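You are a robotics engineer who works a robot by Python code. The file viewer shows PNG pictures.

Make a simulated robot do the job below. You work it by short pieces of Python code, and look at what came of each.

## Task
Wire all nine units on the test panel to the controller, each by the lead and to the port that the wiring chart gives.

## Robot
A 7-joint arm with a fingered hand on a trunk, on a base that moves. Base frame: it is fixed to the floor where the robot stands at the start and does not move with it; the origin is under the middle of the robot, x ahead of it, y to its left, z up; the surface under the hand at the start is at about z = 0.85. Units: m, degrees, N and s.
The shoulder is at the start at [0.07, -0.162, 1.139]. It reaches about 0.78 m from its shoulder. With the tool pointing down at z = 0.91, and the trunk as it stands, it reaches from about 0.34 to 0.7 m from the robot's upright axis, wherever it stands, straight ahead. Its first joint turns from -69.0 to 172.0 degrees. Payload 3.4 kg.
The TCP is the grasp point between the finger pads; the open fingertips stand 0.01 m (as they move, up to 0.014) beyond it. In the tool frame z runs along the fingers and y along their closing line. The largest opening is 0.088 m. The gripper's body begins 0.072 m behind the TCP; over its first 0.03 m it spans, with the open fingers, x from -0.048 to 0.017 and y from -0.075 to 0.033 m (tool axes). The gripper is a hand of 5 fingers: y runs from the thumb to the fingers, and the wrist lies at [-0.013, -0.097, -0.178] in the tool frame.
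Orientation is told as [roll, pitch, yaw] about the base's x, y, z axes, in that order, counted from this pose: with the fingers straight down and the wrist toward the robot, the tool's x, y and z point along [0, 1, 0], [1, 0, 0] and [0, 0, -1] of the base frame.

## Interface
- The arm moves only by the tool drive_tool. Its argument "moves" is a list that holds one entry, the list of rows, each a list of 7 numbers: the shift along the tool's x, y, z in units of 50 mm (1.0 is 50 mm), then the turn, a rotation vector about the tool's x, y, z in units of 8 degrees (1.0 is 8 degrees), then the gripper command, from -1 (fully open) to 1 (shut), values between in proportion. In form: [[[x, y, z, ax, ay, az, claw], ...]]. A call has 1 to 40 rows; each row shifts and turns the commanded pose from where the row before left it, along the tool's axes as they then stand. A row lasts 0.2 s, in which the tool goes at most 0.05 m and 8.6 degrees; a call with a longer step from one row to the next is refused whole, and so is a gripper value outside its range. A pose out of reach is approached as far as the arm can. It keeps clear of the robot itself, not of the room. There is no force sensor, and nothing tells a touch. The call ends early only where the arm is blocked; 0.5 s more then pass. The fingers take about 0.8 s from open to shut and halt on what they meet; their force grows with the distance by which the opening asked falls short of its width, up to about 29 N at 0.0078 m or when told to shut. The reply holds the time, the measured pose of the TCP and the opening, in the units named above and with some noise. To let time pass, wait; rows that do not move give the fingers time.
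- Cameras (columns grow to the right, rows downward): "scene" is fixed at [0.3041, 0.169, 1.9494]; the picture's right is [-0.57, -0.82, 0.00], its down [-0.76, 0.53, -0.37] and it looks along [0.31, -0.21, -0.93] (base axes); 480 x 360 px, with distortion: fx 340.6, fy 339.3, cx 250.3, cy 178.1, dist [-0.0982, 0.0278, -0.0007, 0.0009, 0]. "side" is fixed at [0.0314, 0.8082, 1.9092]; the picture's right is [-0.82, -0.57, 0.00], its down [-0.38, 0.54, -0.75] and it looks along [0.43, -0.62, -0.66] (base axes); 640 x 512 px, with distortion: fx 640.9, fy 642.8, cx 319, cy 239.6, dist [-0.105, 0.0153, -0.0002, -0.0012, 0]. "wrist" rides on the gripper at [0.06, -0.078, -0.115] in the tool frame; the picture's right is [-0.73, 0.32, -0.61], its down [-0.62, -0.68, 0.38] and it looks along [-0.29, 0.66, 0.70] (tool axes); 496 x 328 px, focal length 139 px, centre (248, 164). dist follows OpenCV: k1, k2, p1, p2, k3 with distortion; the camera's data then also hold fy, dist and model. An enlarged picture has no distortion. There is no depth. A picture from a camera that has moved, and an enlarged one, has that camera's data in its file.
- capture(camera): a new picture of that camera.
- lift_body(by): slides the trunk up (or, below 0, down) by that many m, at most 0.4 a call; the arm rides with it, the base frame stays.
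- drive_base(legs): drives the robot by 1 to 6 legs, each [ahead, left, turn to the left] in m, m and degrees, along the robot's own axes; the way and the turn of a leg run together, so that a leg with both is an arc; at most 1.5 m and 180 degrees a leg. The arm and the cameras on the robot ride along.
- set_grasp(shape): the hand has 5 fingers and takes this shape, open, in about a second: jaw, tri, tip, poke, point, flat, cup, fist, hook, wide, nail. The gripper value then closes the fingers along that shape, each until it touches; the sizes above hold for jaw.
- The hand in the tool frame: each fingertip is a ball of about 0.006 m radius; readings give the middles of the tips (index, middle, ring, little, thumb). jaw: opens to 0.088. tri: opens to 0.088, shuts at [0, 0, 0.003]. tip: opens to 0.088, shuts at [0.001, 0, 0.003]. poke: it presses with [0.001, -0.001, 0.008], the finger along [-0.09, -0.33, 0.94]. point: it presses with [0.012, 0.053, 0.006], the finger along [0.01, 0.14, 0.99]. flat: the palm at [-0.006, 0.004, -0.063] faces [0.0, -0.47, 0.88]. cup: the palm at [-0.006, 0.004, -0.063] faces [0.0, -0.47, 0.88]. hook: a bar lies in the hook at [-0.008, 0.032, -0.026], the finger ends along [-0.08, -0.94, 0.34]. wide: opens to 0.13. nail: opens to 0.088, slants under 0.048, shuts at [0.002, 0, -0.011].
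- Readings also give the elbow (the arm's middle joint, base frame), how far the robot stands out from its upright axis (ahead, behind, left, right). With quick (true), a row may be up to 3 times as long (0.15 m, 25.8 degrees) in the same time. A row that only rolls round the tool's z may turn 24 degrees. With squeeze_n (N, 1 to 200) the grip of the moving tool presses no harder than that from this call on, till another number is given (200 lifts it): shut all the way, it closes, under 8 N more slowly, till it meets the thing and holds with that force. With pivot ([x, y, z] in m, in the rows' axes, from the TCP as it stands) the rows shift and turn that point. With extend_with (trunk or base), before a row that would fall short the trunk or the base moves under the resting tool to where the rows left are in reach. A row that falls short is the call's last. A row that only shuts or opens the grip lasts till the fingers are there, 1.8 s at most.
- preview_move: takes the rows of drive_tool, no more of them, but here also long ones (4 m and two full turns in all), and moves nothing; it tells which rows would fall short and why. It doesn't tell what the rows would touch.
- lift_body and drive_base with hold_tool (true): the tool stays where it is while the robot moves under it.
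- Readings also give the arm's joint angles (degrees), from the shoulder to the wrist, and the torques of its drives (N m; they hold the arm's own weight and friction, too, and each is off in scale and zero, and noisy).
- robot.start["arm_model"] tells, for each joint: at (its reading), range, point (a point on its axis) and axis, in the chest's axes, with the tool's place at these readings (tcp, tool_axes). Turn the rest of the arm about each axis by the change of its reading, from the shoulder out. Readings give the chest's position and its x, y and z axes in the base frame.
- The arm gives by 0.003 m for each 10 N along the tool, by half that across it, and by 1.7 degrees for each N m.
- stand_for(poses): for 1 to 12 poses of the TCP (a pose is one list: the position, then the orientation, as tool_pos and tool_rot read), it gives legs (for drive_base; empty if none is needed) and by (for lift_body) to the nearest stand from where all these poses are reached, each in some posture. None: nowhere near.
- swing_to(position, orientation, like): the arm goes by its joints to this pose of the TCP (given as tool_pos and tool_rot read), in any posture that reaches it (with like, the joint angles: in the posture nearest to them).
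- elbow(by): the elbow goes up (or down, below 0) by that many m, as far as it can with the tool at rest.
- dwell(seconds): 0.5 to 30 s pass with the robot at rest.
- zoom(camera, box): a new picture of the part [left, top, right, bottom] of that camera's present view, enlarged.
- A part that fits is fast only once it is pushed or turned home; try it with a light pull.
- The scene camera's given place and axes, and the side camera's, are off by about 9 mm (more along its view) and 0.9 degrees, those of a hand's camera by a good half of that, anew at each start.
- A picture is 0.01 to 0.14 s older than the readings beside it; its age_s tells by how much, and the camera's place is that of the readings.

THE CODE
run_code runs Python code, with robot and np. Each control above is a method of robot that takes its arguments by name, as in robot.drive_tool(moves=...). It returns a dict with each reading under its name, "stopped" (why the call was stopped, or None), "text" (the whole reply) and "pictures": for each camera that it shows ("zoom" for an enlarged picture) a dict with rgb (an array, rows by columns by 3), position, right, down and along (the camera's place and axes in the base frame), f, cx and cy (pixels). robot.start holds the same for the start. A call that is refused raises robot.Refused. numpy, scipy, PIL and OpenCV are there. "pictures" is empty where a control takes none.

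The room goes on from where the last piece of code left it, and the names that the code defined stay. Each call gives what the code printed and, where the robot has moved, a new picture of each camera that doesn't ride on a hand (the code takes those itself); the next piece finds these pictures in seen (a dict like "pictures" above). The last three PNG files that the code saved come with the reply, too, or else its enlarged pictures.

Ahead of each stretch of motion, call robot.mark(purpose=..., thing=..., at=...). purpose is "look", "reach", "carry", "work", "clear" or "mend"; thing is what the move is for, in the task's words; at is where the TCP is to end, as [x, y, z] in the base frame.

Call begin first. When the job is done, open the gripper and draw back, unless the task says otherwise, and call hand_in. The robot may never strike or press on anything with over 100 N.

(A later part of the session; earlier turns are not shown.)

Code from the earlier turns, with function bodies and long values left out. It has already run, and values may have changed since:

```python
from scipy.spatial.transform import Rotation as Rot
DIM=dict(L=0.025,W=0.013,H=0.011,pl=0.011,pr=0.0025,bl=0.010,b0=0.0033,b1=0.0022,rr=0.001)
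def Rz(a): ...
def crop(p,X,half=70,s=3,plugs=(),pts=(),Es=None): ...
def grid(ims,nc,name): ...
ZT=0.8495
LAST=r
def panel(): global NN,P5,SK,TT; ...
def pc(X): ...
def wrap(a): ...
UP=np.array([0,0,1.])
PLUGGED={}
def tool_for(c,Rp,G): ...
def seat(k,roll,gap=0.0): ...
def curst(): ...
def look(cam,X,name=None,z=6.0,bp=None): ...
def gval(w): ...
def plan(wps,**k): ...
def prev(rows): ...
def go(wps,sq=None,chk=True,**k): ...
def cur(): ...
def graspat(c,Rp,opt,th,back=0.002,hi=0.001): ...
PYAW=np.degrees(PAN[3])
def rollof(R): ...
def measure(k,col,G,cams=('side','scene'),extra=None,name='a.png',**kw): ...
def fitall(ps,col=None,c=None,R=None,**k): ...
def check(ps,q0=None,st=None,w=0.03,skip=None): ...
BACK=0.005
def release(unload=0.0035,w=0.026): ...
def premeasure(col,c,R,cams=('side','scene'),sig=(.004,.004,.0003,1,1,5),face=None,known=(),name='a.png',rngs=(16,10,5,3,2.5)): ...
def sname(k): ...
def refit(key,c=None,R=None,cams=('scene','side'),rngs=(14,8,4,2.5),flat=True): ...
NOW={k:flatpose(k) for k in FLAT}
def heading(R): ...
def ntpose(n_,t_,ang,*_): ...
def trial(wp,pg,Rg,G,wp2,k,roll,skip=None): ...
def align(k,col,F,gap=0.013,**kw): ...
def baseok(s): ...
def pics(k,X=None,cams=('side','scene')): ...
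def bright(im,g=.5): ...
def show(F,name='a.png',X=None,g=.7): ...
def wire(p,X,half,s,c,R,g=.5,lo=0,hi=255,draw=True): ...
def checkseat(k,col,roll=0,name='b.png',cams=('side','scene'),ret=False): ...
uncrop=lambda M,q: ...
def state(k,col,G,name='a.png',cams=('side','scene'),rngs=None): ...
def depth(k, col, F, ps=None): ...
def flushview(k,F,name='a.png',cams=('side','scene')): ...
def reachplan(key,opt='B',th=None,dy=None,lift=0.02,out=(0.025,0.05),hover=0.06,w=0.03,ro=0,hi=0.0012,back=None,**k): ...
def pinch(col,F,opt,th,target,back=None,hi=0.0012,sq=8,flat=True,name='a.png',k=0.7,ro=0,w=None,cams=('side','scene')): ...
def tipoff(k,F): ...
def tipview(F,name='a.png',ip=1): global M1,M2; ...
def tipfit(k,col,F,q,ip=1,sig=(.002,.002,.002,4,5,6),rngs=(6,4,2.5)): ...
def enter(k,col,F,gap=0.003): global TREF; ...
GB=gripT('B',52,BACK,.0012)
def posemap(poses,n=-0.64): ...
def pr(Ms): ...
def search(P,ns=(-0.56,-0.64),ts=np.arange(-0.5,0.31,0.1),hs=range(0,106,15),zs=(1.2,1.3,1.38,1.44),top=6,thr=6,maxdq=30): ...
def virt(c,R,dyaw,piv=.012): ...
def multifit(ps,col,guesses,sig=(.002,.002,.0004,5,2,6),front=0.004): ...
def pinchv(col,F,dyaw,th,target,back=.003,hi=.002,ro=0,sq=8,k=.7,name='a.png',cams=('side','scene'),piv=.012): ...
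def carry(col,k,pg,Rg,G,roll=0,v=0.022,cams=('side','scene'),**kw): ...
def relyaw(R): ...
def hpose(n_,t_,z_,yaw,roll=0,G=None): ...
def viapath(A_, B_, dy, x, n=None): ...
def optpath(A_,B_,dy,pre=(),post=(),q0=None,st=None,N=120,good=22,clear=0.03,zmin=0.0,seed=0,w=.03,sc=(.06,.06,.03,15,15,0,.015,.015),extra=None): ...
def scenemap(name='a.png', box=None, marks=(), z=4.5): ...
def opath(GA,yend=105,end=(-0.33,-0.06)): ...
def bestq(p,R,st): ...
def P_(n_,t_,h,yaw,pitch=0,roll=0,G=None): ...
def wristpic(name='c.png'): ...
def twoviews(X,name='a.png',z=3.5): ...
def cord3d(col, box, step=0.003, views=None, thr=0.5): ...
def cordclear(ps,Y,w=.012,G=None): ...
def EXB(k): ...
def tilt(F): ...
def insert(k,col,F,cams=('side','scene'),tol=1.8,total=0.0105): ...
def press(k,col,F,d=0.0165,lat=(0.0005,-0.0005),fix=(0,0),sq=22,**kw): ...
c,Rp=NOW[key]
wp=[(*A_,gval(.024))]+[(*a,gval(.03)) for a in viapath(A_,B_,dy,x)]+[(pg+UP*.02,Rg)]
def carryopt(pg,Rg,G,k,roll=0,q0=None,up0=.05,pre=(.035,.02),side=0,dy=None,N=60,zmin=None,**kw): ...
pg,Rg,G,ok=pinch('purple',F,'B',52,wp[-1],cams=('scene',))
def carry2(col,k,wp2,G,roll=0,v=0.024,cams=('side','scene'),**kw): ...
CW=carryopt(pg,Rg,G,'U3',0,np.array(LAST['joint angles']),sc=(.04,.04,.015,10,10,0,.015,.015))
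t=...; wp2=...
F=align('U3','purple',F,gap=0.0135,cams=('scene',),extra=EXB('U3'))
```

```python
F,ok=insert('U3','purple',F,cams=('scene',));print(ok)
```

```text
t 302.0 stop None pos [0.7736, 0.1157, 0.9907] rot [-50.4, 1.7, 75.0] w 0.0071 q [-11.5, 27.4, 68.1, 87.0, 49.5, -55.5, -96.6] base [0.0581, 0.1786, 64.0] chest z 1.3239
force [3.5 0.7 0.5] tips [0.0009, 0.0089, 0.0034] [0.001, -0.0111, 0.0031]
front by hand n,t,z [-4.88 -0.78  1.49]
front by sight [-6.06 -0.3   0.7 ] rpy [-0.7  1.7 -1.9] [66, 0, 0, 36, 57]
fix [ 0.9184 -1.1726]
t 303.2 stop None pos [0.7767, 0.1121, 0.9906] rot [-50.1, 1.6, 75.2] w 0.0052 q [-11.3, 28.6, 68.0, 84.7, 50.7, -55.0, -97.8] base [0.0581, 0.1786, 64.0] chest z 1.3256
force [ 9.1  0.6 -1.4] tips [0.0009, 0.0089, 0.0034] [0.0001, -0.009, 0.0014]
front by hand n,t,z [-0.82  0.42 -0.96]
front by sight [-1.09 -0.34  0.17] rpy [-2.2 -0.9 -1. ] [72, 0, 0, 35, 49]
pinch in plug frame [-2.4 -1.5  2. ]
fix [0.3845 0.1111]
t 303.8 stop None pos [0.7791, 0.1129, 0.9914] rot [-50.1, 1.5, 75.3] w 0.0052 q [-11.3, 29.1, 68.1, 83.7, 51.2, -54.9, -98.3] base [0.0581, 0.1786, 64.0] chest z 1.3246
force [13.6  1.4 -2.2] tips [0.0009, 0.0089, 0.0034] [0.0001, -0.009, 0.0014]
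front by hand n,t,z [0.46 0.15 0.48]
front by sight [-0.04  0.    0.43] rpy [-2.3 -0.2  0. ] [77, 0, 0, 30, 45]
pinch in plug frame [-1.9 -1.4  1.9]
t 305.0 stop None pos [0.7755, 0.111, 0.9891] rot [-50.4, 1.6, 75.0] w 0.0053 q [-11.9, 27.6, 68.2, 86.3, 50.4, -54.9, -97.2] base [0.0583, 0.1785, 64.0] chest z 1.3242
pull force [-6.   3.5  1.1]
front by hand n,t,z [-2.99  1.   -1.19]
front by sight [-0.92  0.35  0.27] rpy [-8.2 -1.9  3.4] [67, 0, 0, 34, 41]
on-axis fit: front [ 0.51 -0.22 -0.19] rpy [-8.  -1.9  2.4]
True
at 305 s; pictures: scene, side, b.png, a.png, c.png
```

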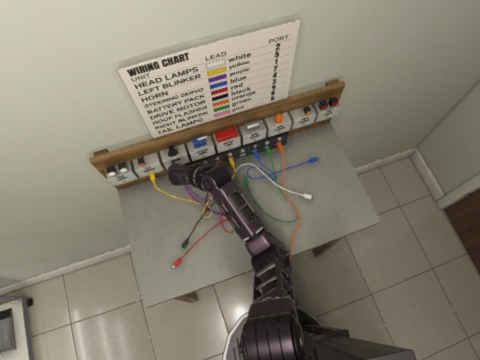

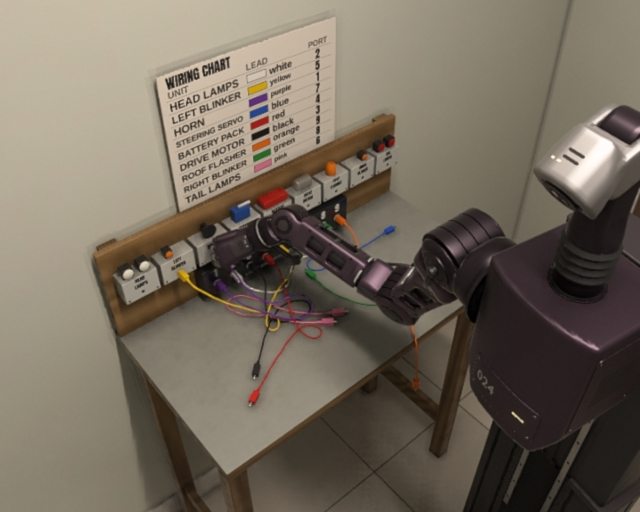

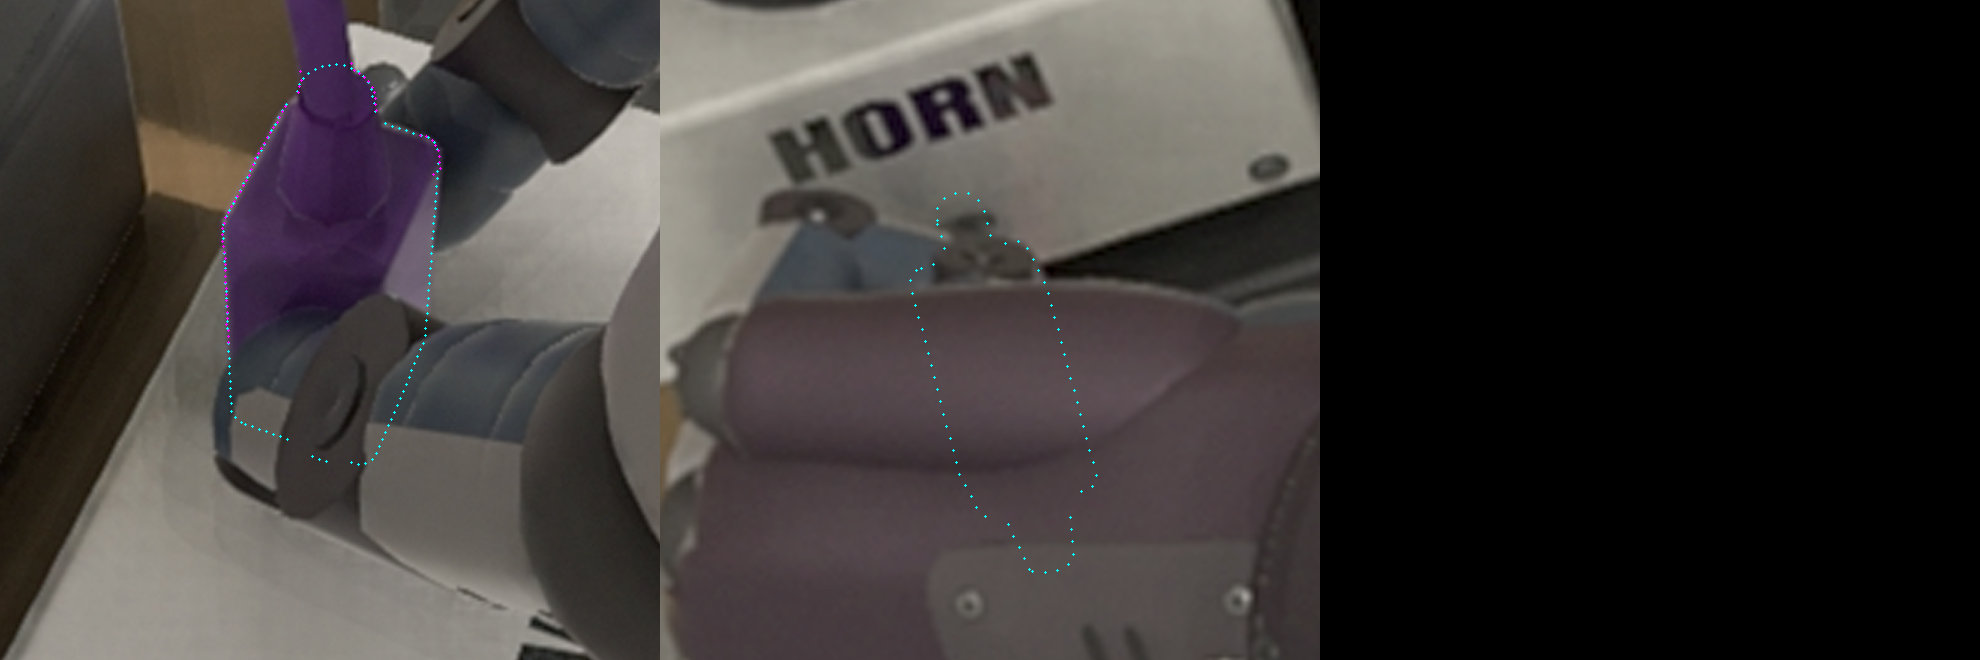

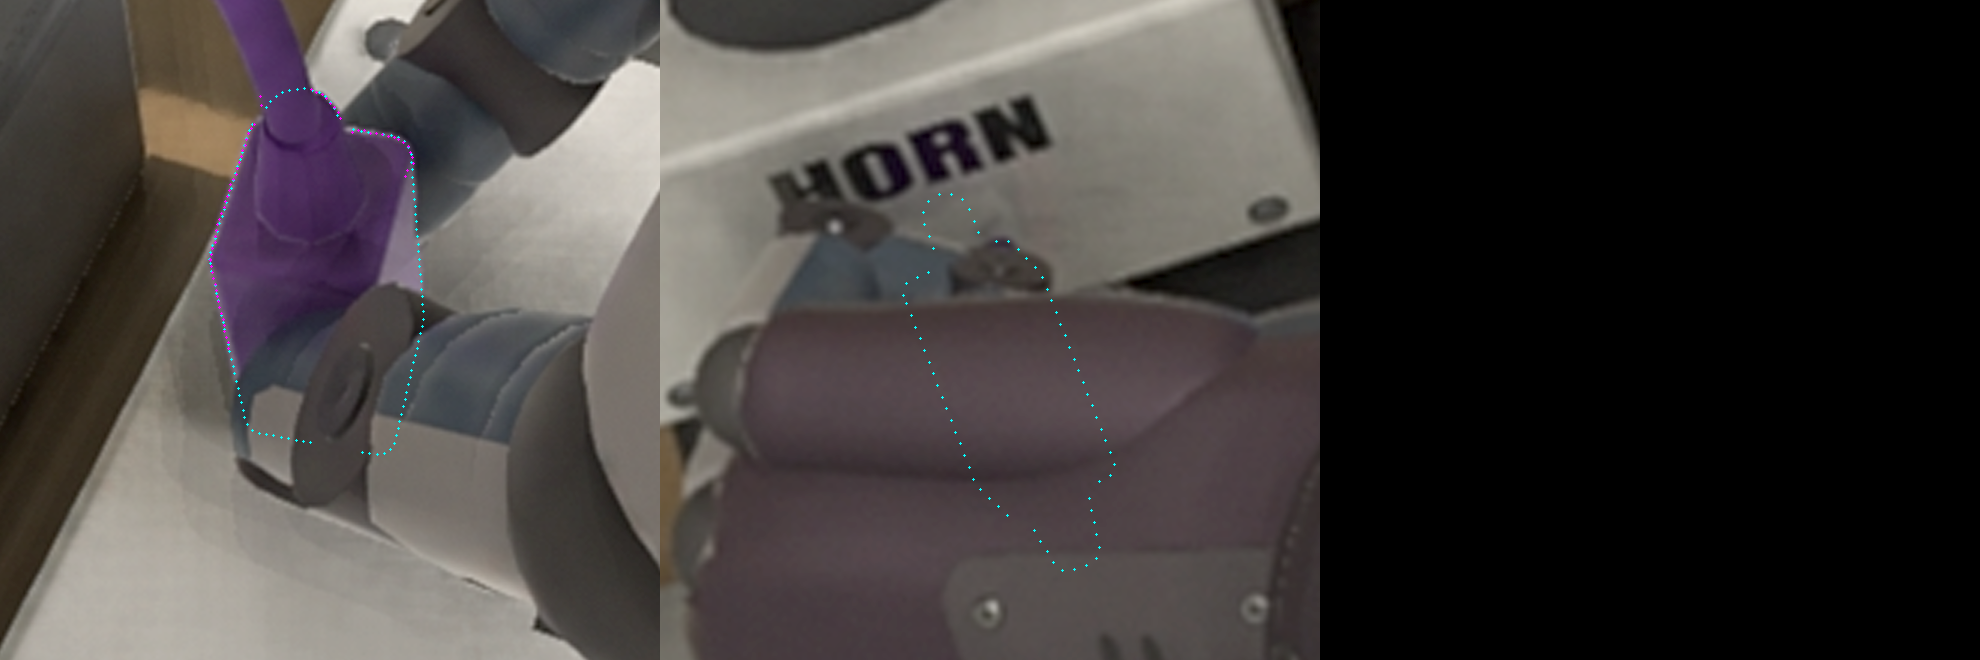

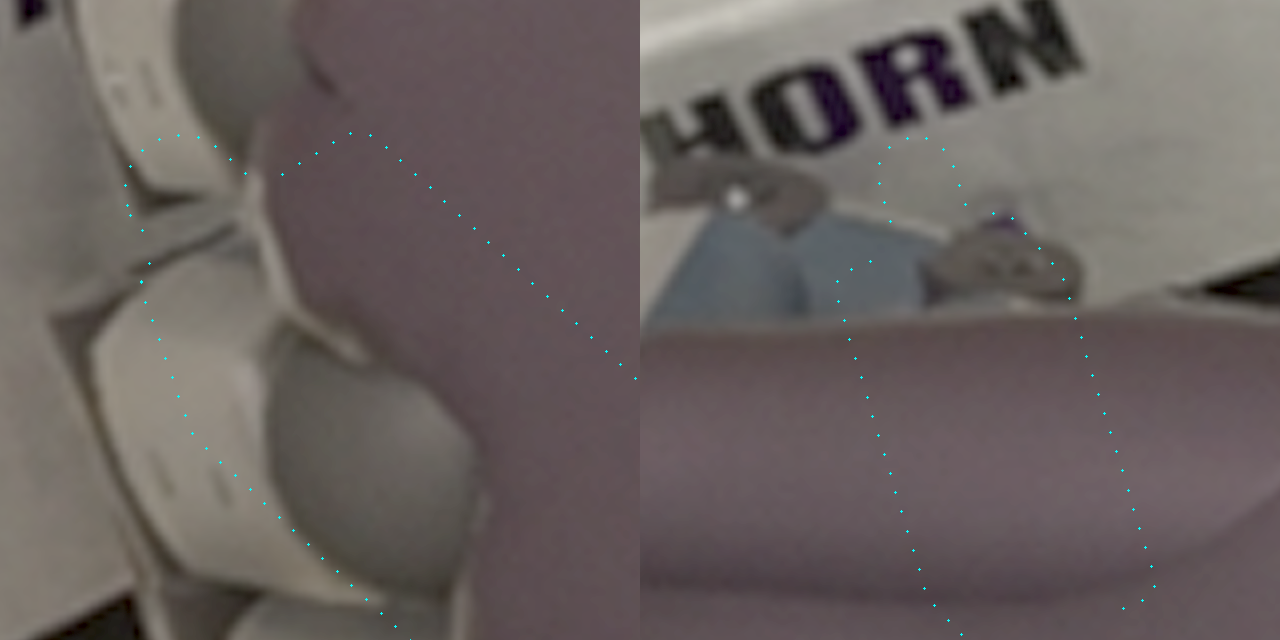

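```python
PLUGGED['U3']='purple'
key=('white',1);ims=refit(key,*NOW[key],cams=('scene',));grid(ims,2,'b.png')
def reachopt(pg,Rg,out=(.025,.04),hover=.06,w=.03,dy=None,N=60,zmin=None,skip=None,side=0,**kw):
    p,R=cur();q0=np.array(LAST['joint angles']);A_=(p-NN*out[0]+UP*out[1]+TT*side,R);B_=(pg+UP*hover,Rg);d=wrap(heading(Rg)-heading(R)) if dy is None else dy
    XS=optpath(A_,B_,d,pre=[(p,R)],post=[(pg,Rg)],q0=q0,N=N,zmin=ZT+.06 if zmin is None else zmin,**kw)
    for x in XS[:8]:
        wp=[(*A_,gval(.024))]+[(*a,gval(w)) for a in viapath(A_,B_,d,x)]+[(pg+UP*.02,Rg)];ps,rows=plan(wp);t=prev(rows)
        if t.startswith('every'):qs=check(ps+[(pg,Rg,0)],skip=skip);check(ps,skip=skip);print(x.round(3),t);return wp,qs
        print(t[:120])
    return None,None
c,Rp=NOW[key];pg,Rg,G=graspat(c,Rp,'B',52,BACK,.0012);print(bestq(pg,Rg,curst()))
wp,qs=reachopt(pg,Rg,skip='U3')
CW=carryopt(pg,Rg,G,'U1',0,qs[-1],pre=(.03,.01),sc=(.05,.04,.015,10,10,0,.015,.015))
for wp2,x2 in CW[:2]:
    print(x2.round(3),[pc(a[0]).round(3).tolist() for a in wp2]);trial(wp,pg,Rg,G,wp2,'U1',0,skip='U3')
scenemap('a.png',(-0.40,0.05,-0.42,0.42))
```

```text
('white', 1) n,t,z [-0.2026  0.2056  0.8586] rpy [   0.4    0.1 -141.6] rel yaw -126 moved 1.4 [91]
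(36, [6, 76, -111, 66, 85, -44, 105])
best [11.257 27.318  0.032  0.421] [ 0.02  -0.001  0.01  -2.929 -2.685  0.     0.007  0.004]
rows 24 clear 0.0008 sphere 0 row 23 margin 20 [  9.  21. 116.  66. -77. -51.  11.]
rows 23 clear 0.0191 sphere 5 row 0 margin 20 [ 12.  22. 118.  71. -76. -50.   5.]
[ 0.02  -0.001  0.01  -2.929 -2.685  0.     0.007  0.004] every row is in reach
best [ 7.301 22.643  0.04   0.586] [ 0.013  0.05  -0.029 -1.417  0.025  0.     0.029 -0.009]
[ 0.013  0.05  -0.029 -1.417  0.025  0.     0.029 -0.009] [[-0.198, 0.201, 0.912], [-0.155, 0.153, 0.911], [-0.131, 0.106, 0.912], [-0.121, 0.057, 0.916], [-0.119, 0.006, 0.923], [-0.122, -0.05, 0.933], [-0.122, -0.112, 0.946], [-0.117, -0.18, 0.961], [-0.101, -0.257, 0.98], [-0.068, -0.345, 1.001], [-0.054, -0.345, 0.993], [-0.038, -0.345, 0.991]]
rows 23 clear 0.0191 sphere 5 row 0 margin 20 [ 12.  22. 118.  71. -76. -50.   5.]
every row is in reach
rows 29 clear 0.0109 sphere 5 row 28 margin 21 [  3.  35.  38.  77.  30. -41. -70.]
28 every row is in reach
[ 0.018  0.05  -0.028 -0.565  1.713  0.     0.028 -0.011] [[-0.198, 0.201, 0.912], [-0.154, 0.151, 0.911], [-0.128, 0.103, 0.913], [-0.117, 0.055, 0.917], [-0.114, 0.005, 0.924], [-0.116, -0.05, 0.934], [-0.117, -0.11, 0.947], [-0.112, -0.178, 0.962], [-0.098, -0.255, 0.98], [-0.068, -0.345, 1.001], [-0.054, -0.345, 0.993], [-0.038, -0.345, 0.991]]
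rows 23 clear 0.0191 sphere 5 row 0 margin 20 [ 12.  22. 118.  71. -76. -50.   5.]
every row is in reach
rows 29 clear 0.0109 sphere 5 row 28 margin 21 [  5.  33.  40.  77.  30. -42. -73.]
28 every row is in reach
at 305 s; pictures: scene, side, b.png, a.png
```

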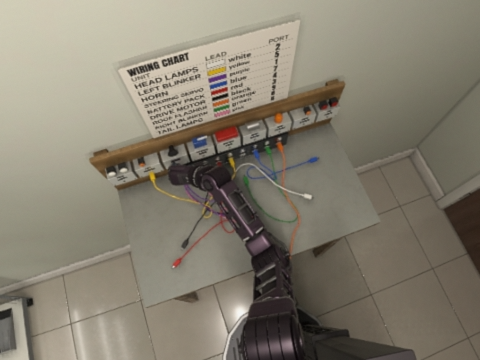

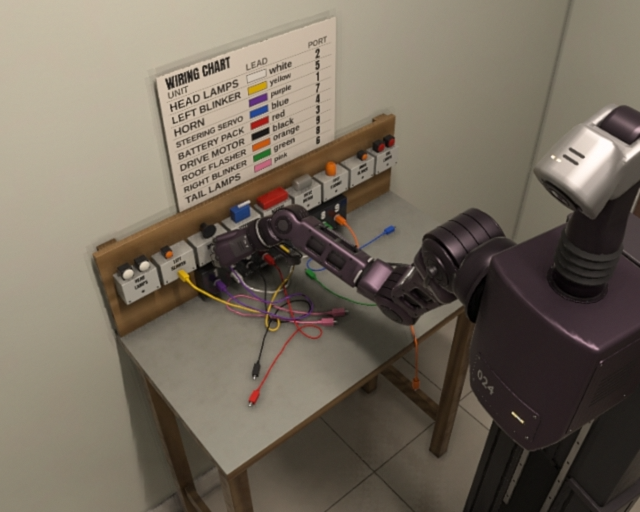

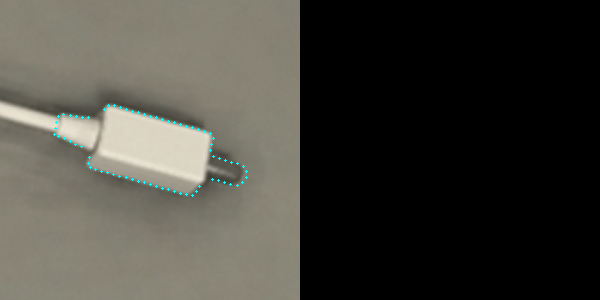

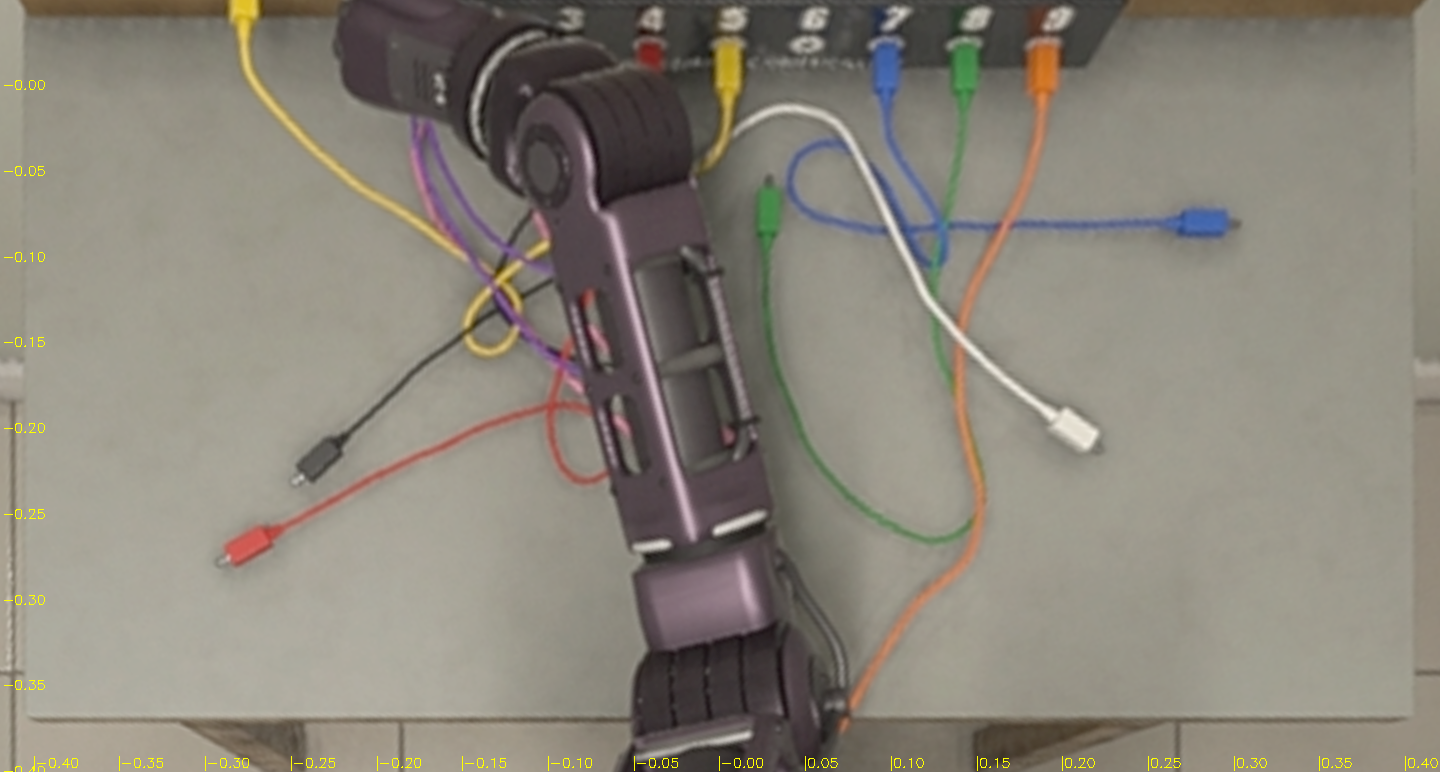

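```python
release(0.0035,0.024)
robot.mark(purpose='reach',thing='free plug of the white lead',at=[float(a) for a in pg])
if go(wp):
    F=premeasure('white',c,Rp,cams=('scene',))
    Fc=checkseat('U3','purple',-6)
```

```text
t 311.5 stop None pos [0.5072, -0.2019, 0.88] rot [-52.4, -0.2, -51.2] w 0.0303 q [16.6, 24.1, 123.2, 70.7, -82.8, -44.6, 4.5] base [0.0581, 0.1786, 64.0] chest z 1.3233
err n,t,z mm [ 1.24  0.12 -1.29] rot [-0.37  0.17  0.3 ]
cam shift [ 1.68  0.78 -0.47] sd [0.34 0.33 0.8 ] face [(0, None)]
plug [('wrist', 137, 0.37), ('scene', 61, 0.19)] sd [0.14 0.17 0.29 0.55 0.34 0.45]
plug moved mm [-0.5 -0.2  0. ] turned [0.2 6.1 2.6]
U3 purple front [-1.22  0.05  0.25] rpy [-6.2 -0.1  3.8] [96, 72]
at 311 s; pictures: scene, side, a.png, b.png
```

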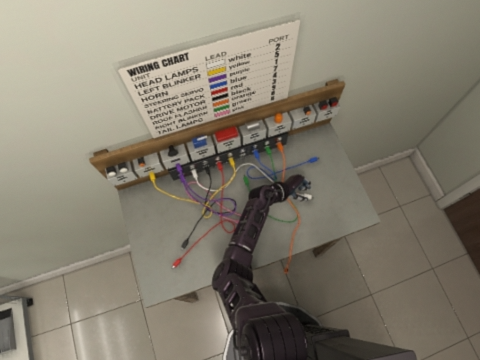

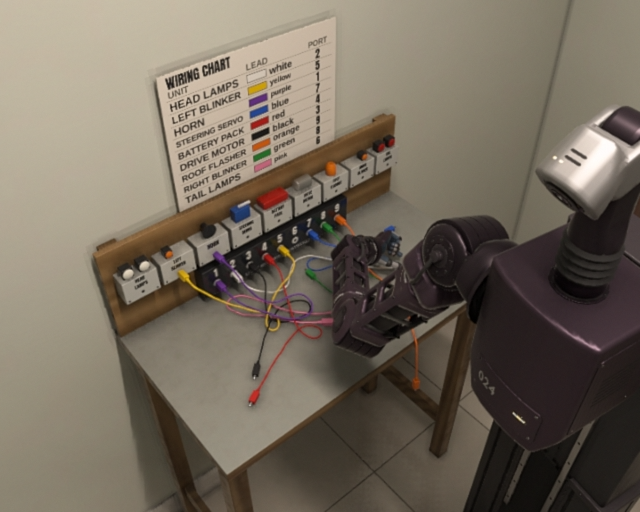

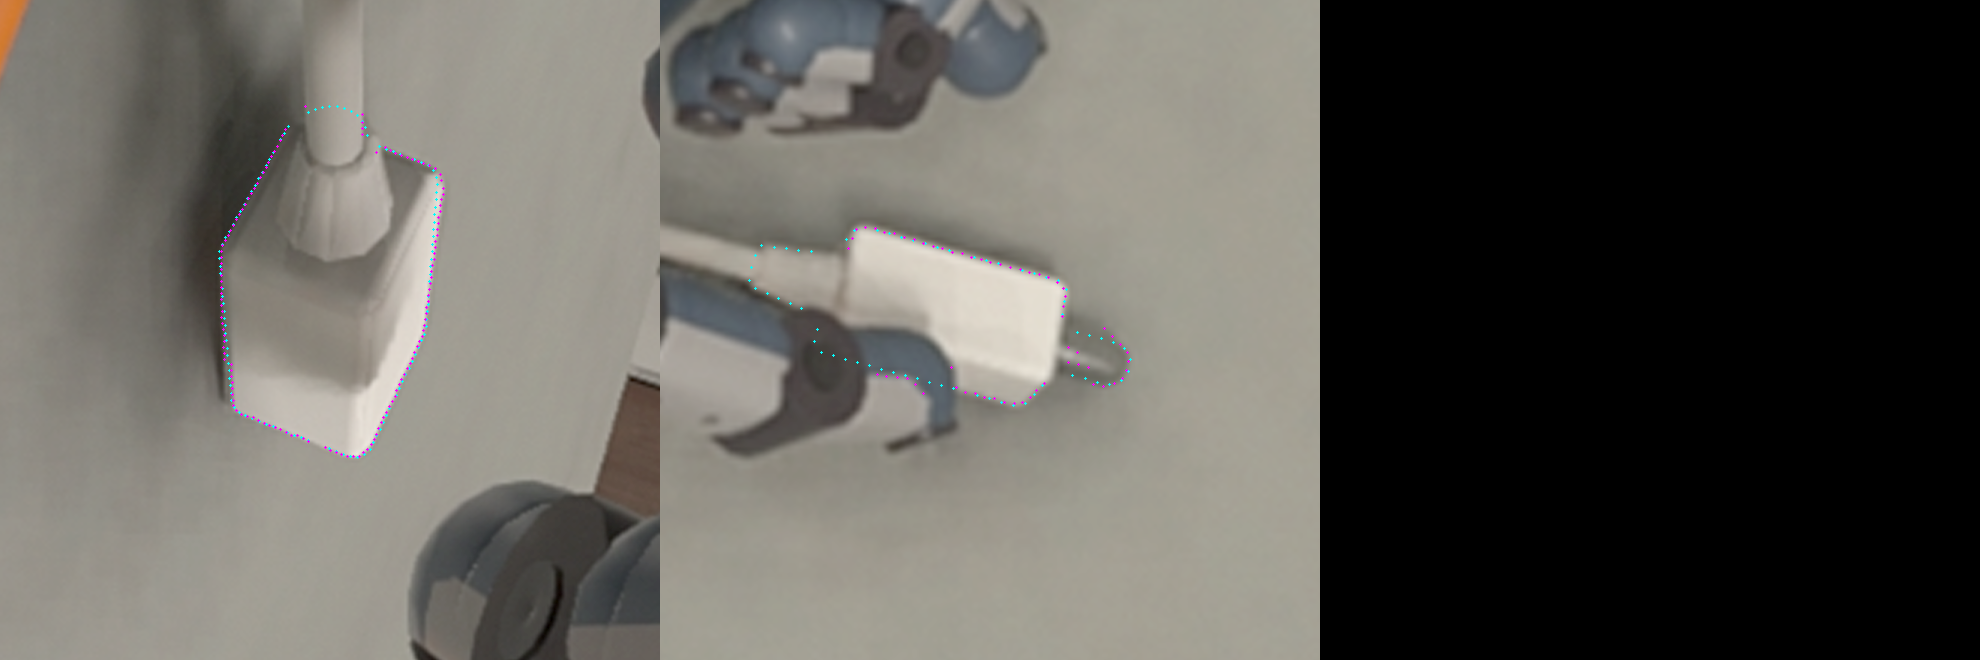

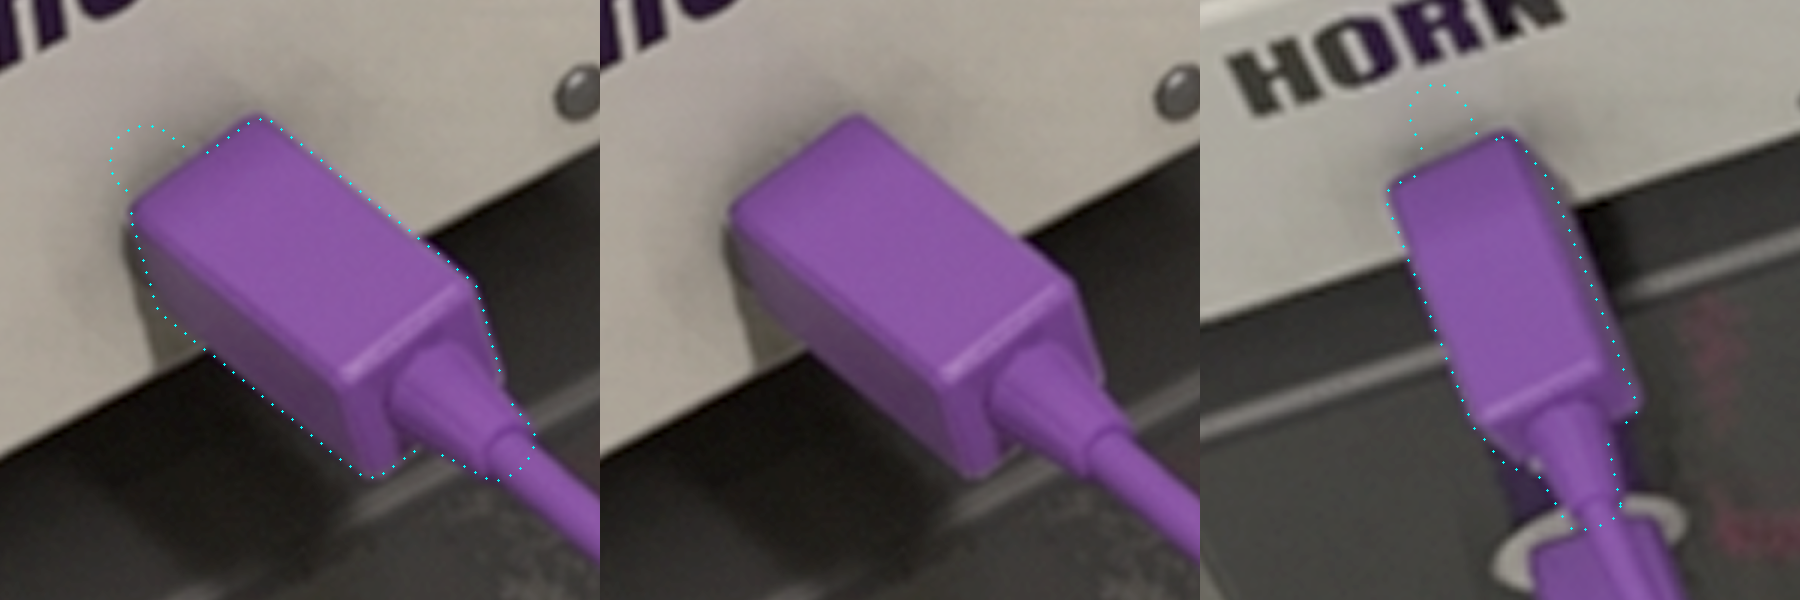

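```python
Fa=checkseat('U2','yellow',0,name=None);Fb=checkseat('U3','purple',-6,name=None)
for k,col,Fq in (('U2','yellow',Fa),('U3','purple',Fb)):
    for cams in (('side',),('scene',),('side','scene')):
        ps=[look(cm,Fq['c']) for cm in cams for _ in range(2)];F_=fitall(ps,col,Fq['c'],Fq['R'],sig=(.002,.0003,.0003,15,4,4),rngs=(5,3,2.5),quiet=True)
        d=(pc(F_['c']+F_['R'][:,0]*DIM['L']/2)-pc(SK[k]))*1e3;print(k,cams,d.round(2),Rot.from_matrix(Rz(-PYAW)@F_['R']).as_euler('xyz',degrees=True).round(1))
ims=[]
for k,ro in (('U2',rollof(Fa['R'])),('U3',-6)):
    for cm in ('side','scene'):
        p=look(cm,SK[k]);ims.append(bright(crop(p,SK[k]-NN*.008,48,9,[seat(k,ro,0)]),.7))
grid(ims[:2],2,'a.png');grid(ims[2:],2,'b.png')
print({k:pc(SK[k]).round(4).tolist() for k in SK})
```

```text
U2 yellow front [-0.31  0.03  0.11] rpy [15.4 -1.1  0.7] [99, 66]
U3 purple front [-1.22  0.01  0.25] rpy [-5.7 -0.   3.8] [94, 72]
U2 ('side',) [-0.34 -0.12  0.23] [15.6 -1.6  0.9]
U2 ('scene',) [-0.22  0.32 -0.23] [13.5  0.4  0.5]
U2 ('side', 'scene') [ 0.02  0.08 -0.23] [15.1 -1.2  0.8]
U3 ('side',) [-1.09 -0.08  0.53] [-7.9 -1.1  4.4]
U3 ('scene',) [-0.84 -0.07 -0.53] [-5.6  3.5  4.7]
U3 ('side', 'scene') [-0.79  0.11  0.21] [-7.6 -1.   4.3]
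{'P1': [0.0, -0.1757, 0.9046], 'U1': [-0.0001, -0.3434, 0.9874], 'P2': [0.0, -0.1318, 0.9046], 'U2': [-0.0001, -0.2575, 0.9874], 'P3': [0.0, -0.0879, 0.9046], 'U3': [-0.0001, -0.1717, 0.9874], 'P4': [0.0, -0.0439, 0.9046], 'U4': [-0.0001, -0.0858, 0.9874], 'P5': [0.0, 0.0, 0.9046], 'U5': [-0.0001, 0.0, 0.9874], 'P6': [-0.0, 0.0439, 0.9046], 'U6': [-0.0001, 0.0859, 0.9874], 'P7': [-0.0, 0.0879, 0.9046], 'U7': [-0.0001, 0.1717, 0.9874], 'P8': [-0.0, 0.1318, 0.9046], 'U8': [-0.0001, 0.2575, 0.9874], 'P9': [-0.0, 0.1757, 0.9046], 'U9': [-0.0001, 0.3434, 0.9874]}
at 311 s; pictures: a.png, b.png
```

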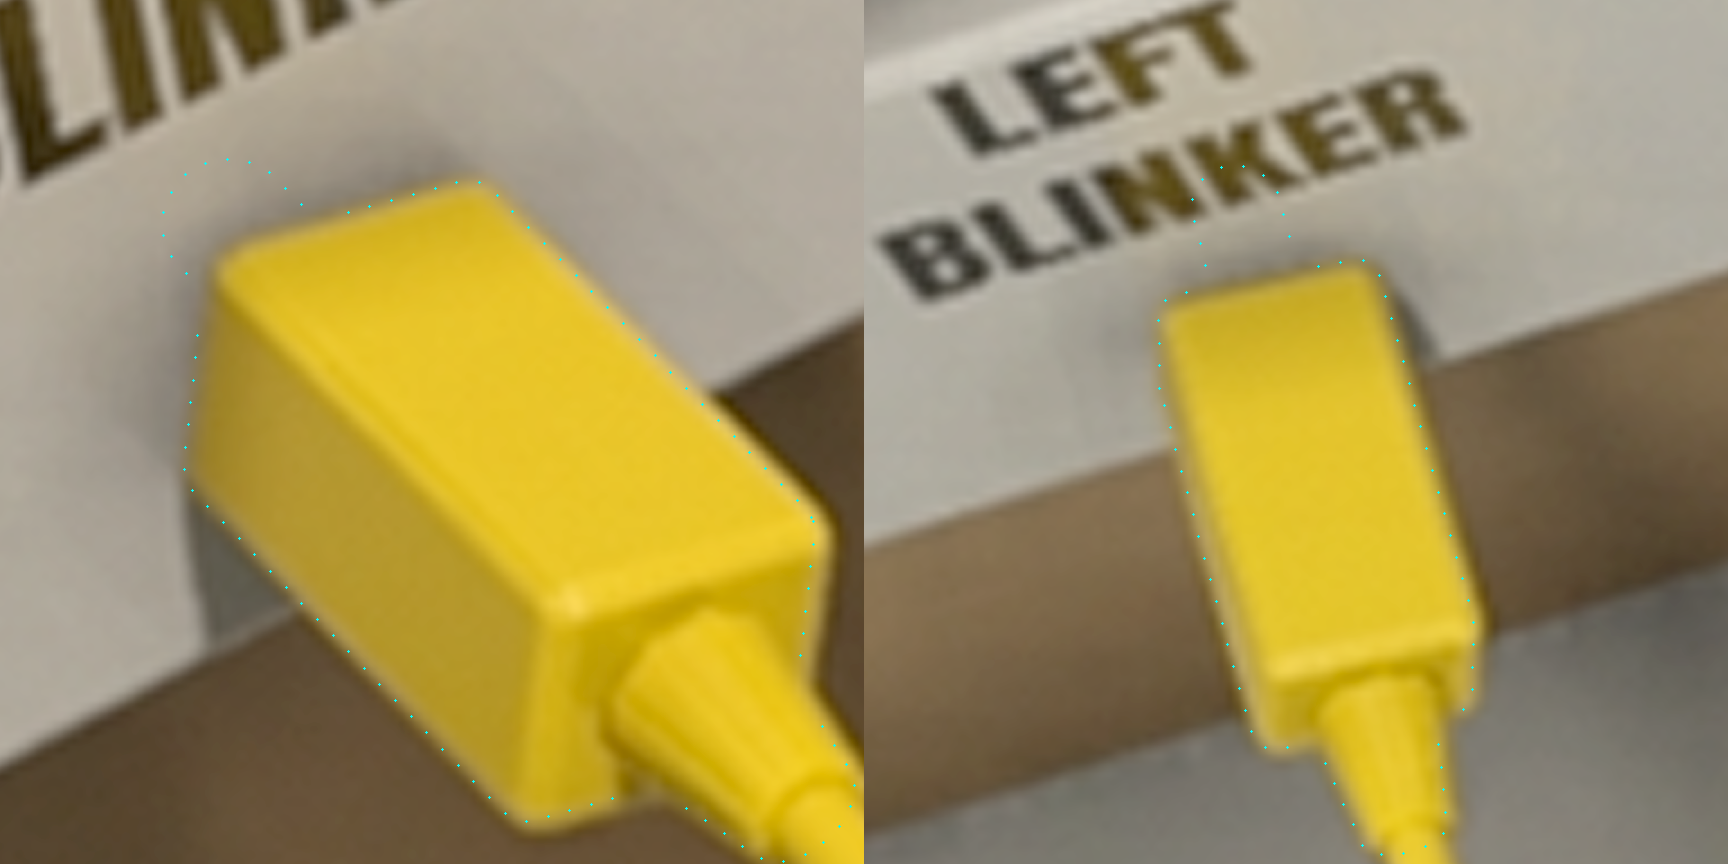

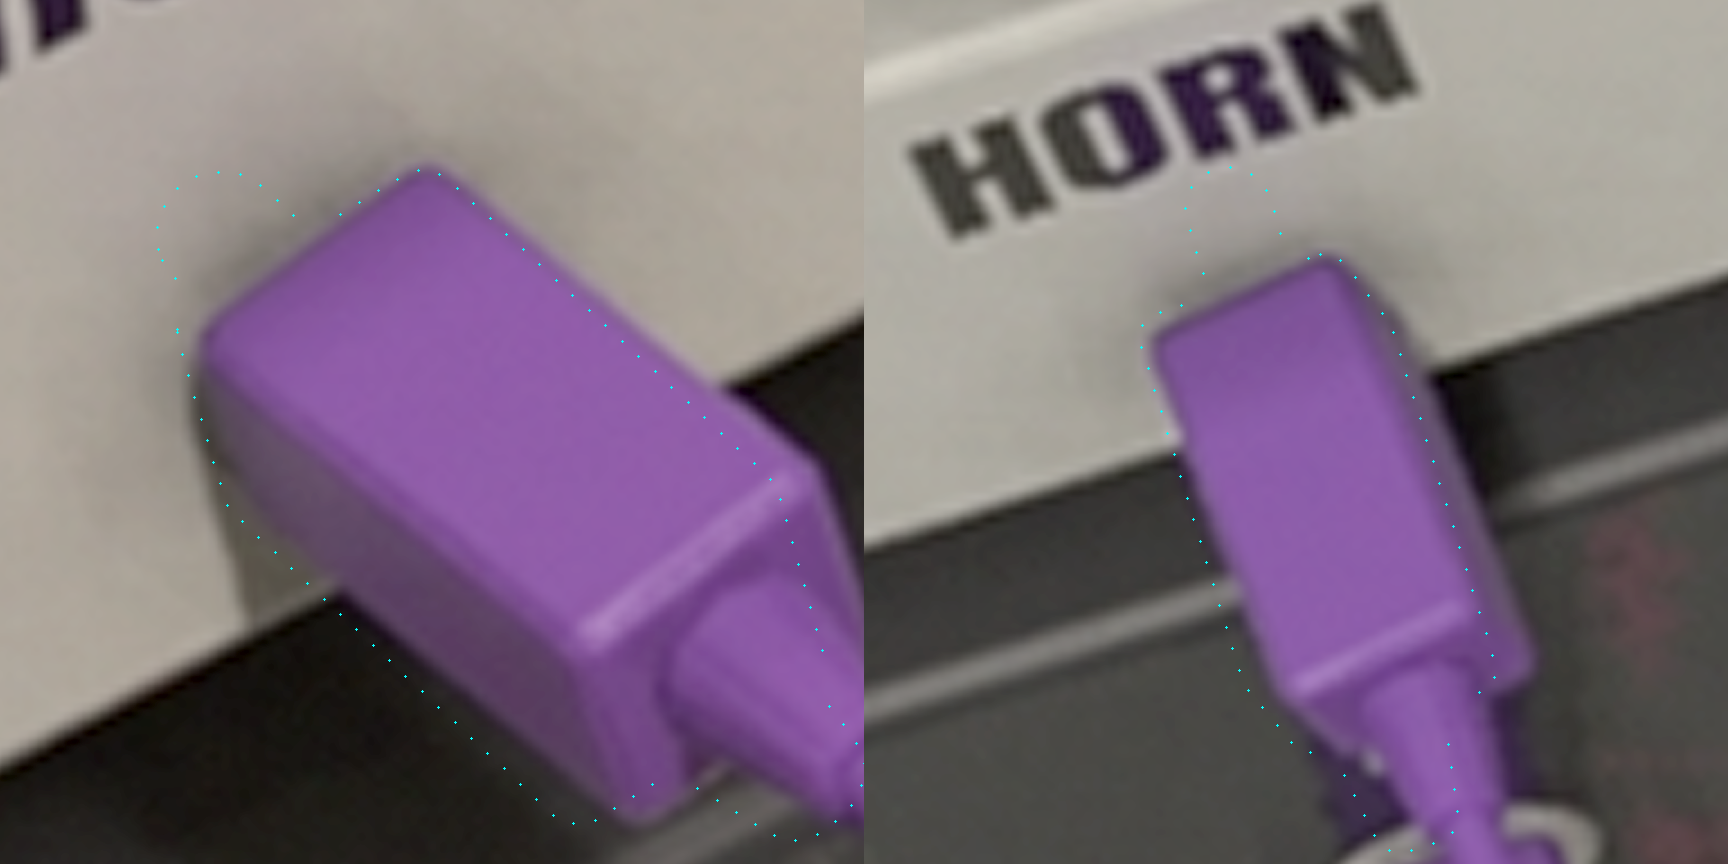

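```python
F=premeasure('white',F['c'],F['R'],cams=('scene',),sig=(.002,.002,.001,3,5,4),name='b.png',rngs=(6,4,3,2.5));print(pc(F['c']),Rot.from_matrix(Rz(-PYAW)@F['R']).as_euler('xyz',degrees=True))
pg,Rg,G,ok=pinch('white',F,'B',50,wp[-1],hi=.0005,cams=('scene',));print(ok)
print('vs usual',((G[0]-GB[0])@GB[1]*1e3).round(1),Rot.from_matrix(GB[1].T@G[1]).as_euler('xyz',degrees=True).round(1))
twoviews(ntpose(-0.09,-0.12,0)[0]+UP*.03,'b.png',z=3.0)
```

```text
cam shift [ 0.72 -0.99 -0.44] sd [0.63 0.47 0.78] face [(0, None)]
plug [('wrist', 140, 0.18), ('scene', 60, 0.14)] sd [0.19 0.3  0.76 0.56 0.31 0.43]
plug moved mm [-0.2 -0.3  0.6] turned [0.1 1.2 0.9]
[-0.2027  0.2049  0.8592] [   0.3796    7.3227 -122.9293]
t 314.9 stop None pos [0.5054, -0.1987, 0.8622] rot [-50.1, 0.2, -47.9] w 0.0104 q [15.9, 22.1, 124.4, 71.0, -77.7, -40.4, 1.6] base [0.0581, 0.1786, 64.0] chest z 1.3233
tips [0.0015, 0.0088, 0.0039] [-0.0007, -0.012, 0.0016]
in hand vs plan mm [-0.1  0.3 -0.3] turned [ 1.   7.4 -0.2] [90, 70]
True
vs usual [-0.   0.3  0.5] [ 1.   5.4 -0.2]
at 315 s; pictures: scene, side, a.png, b.png
```

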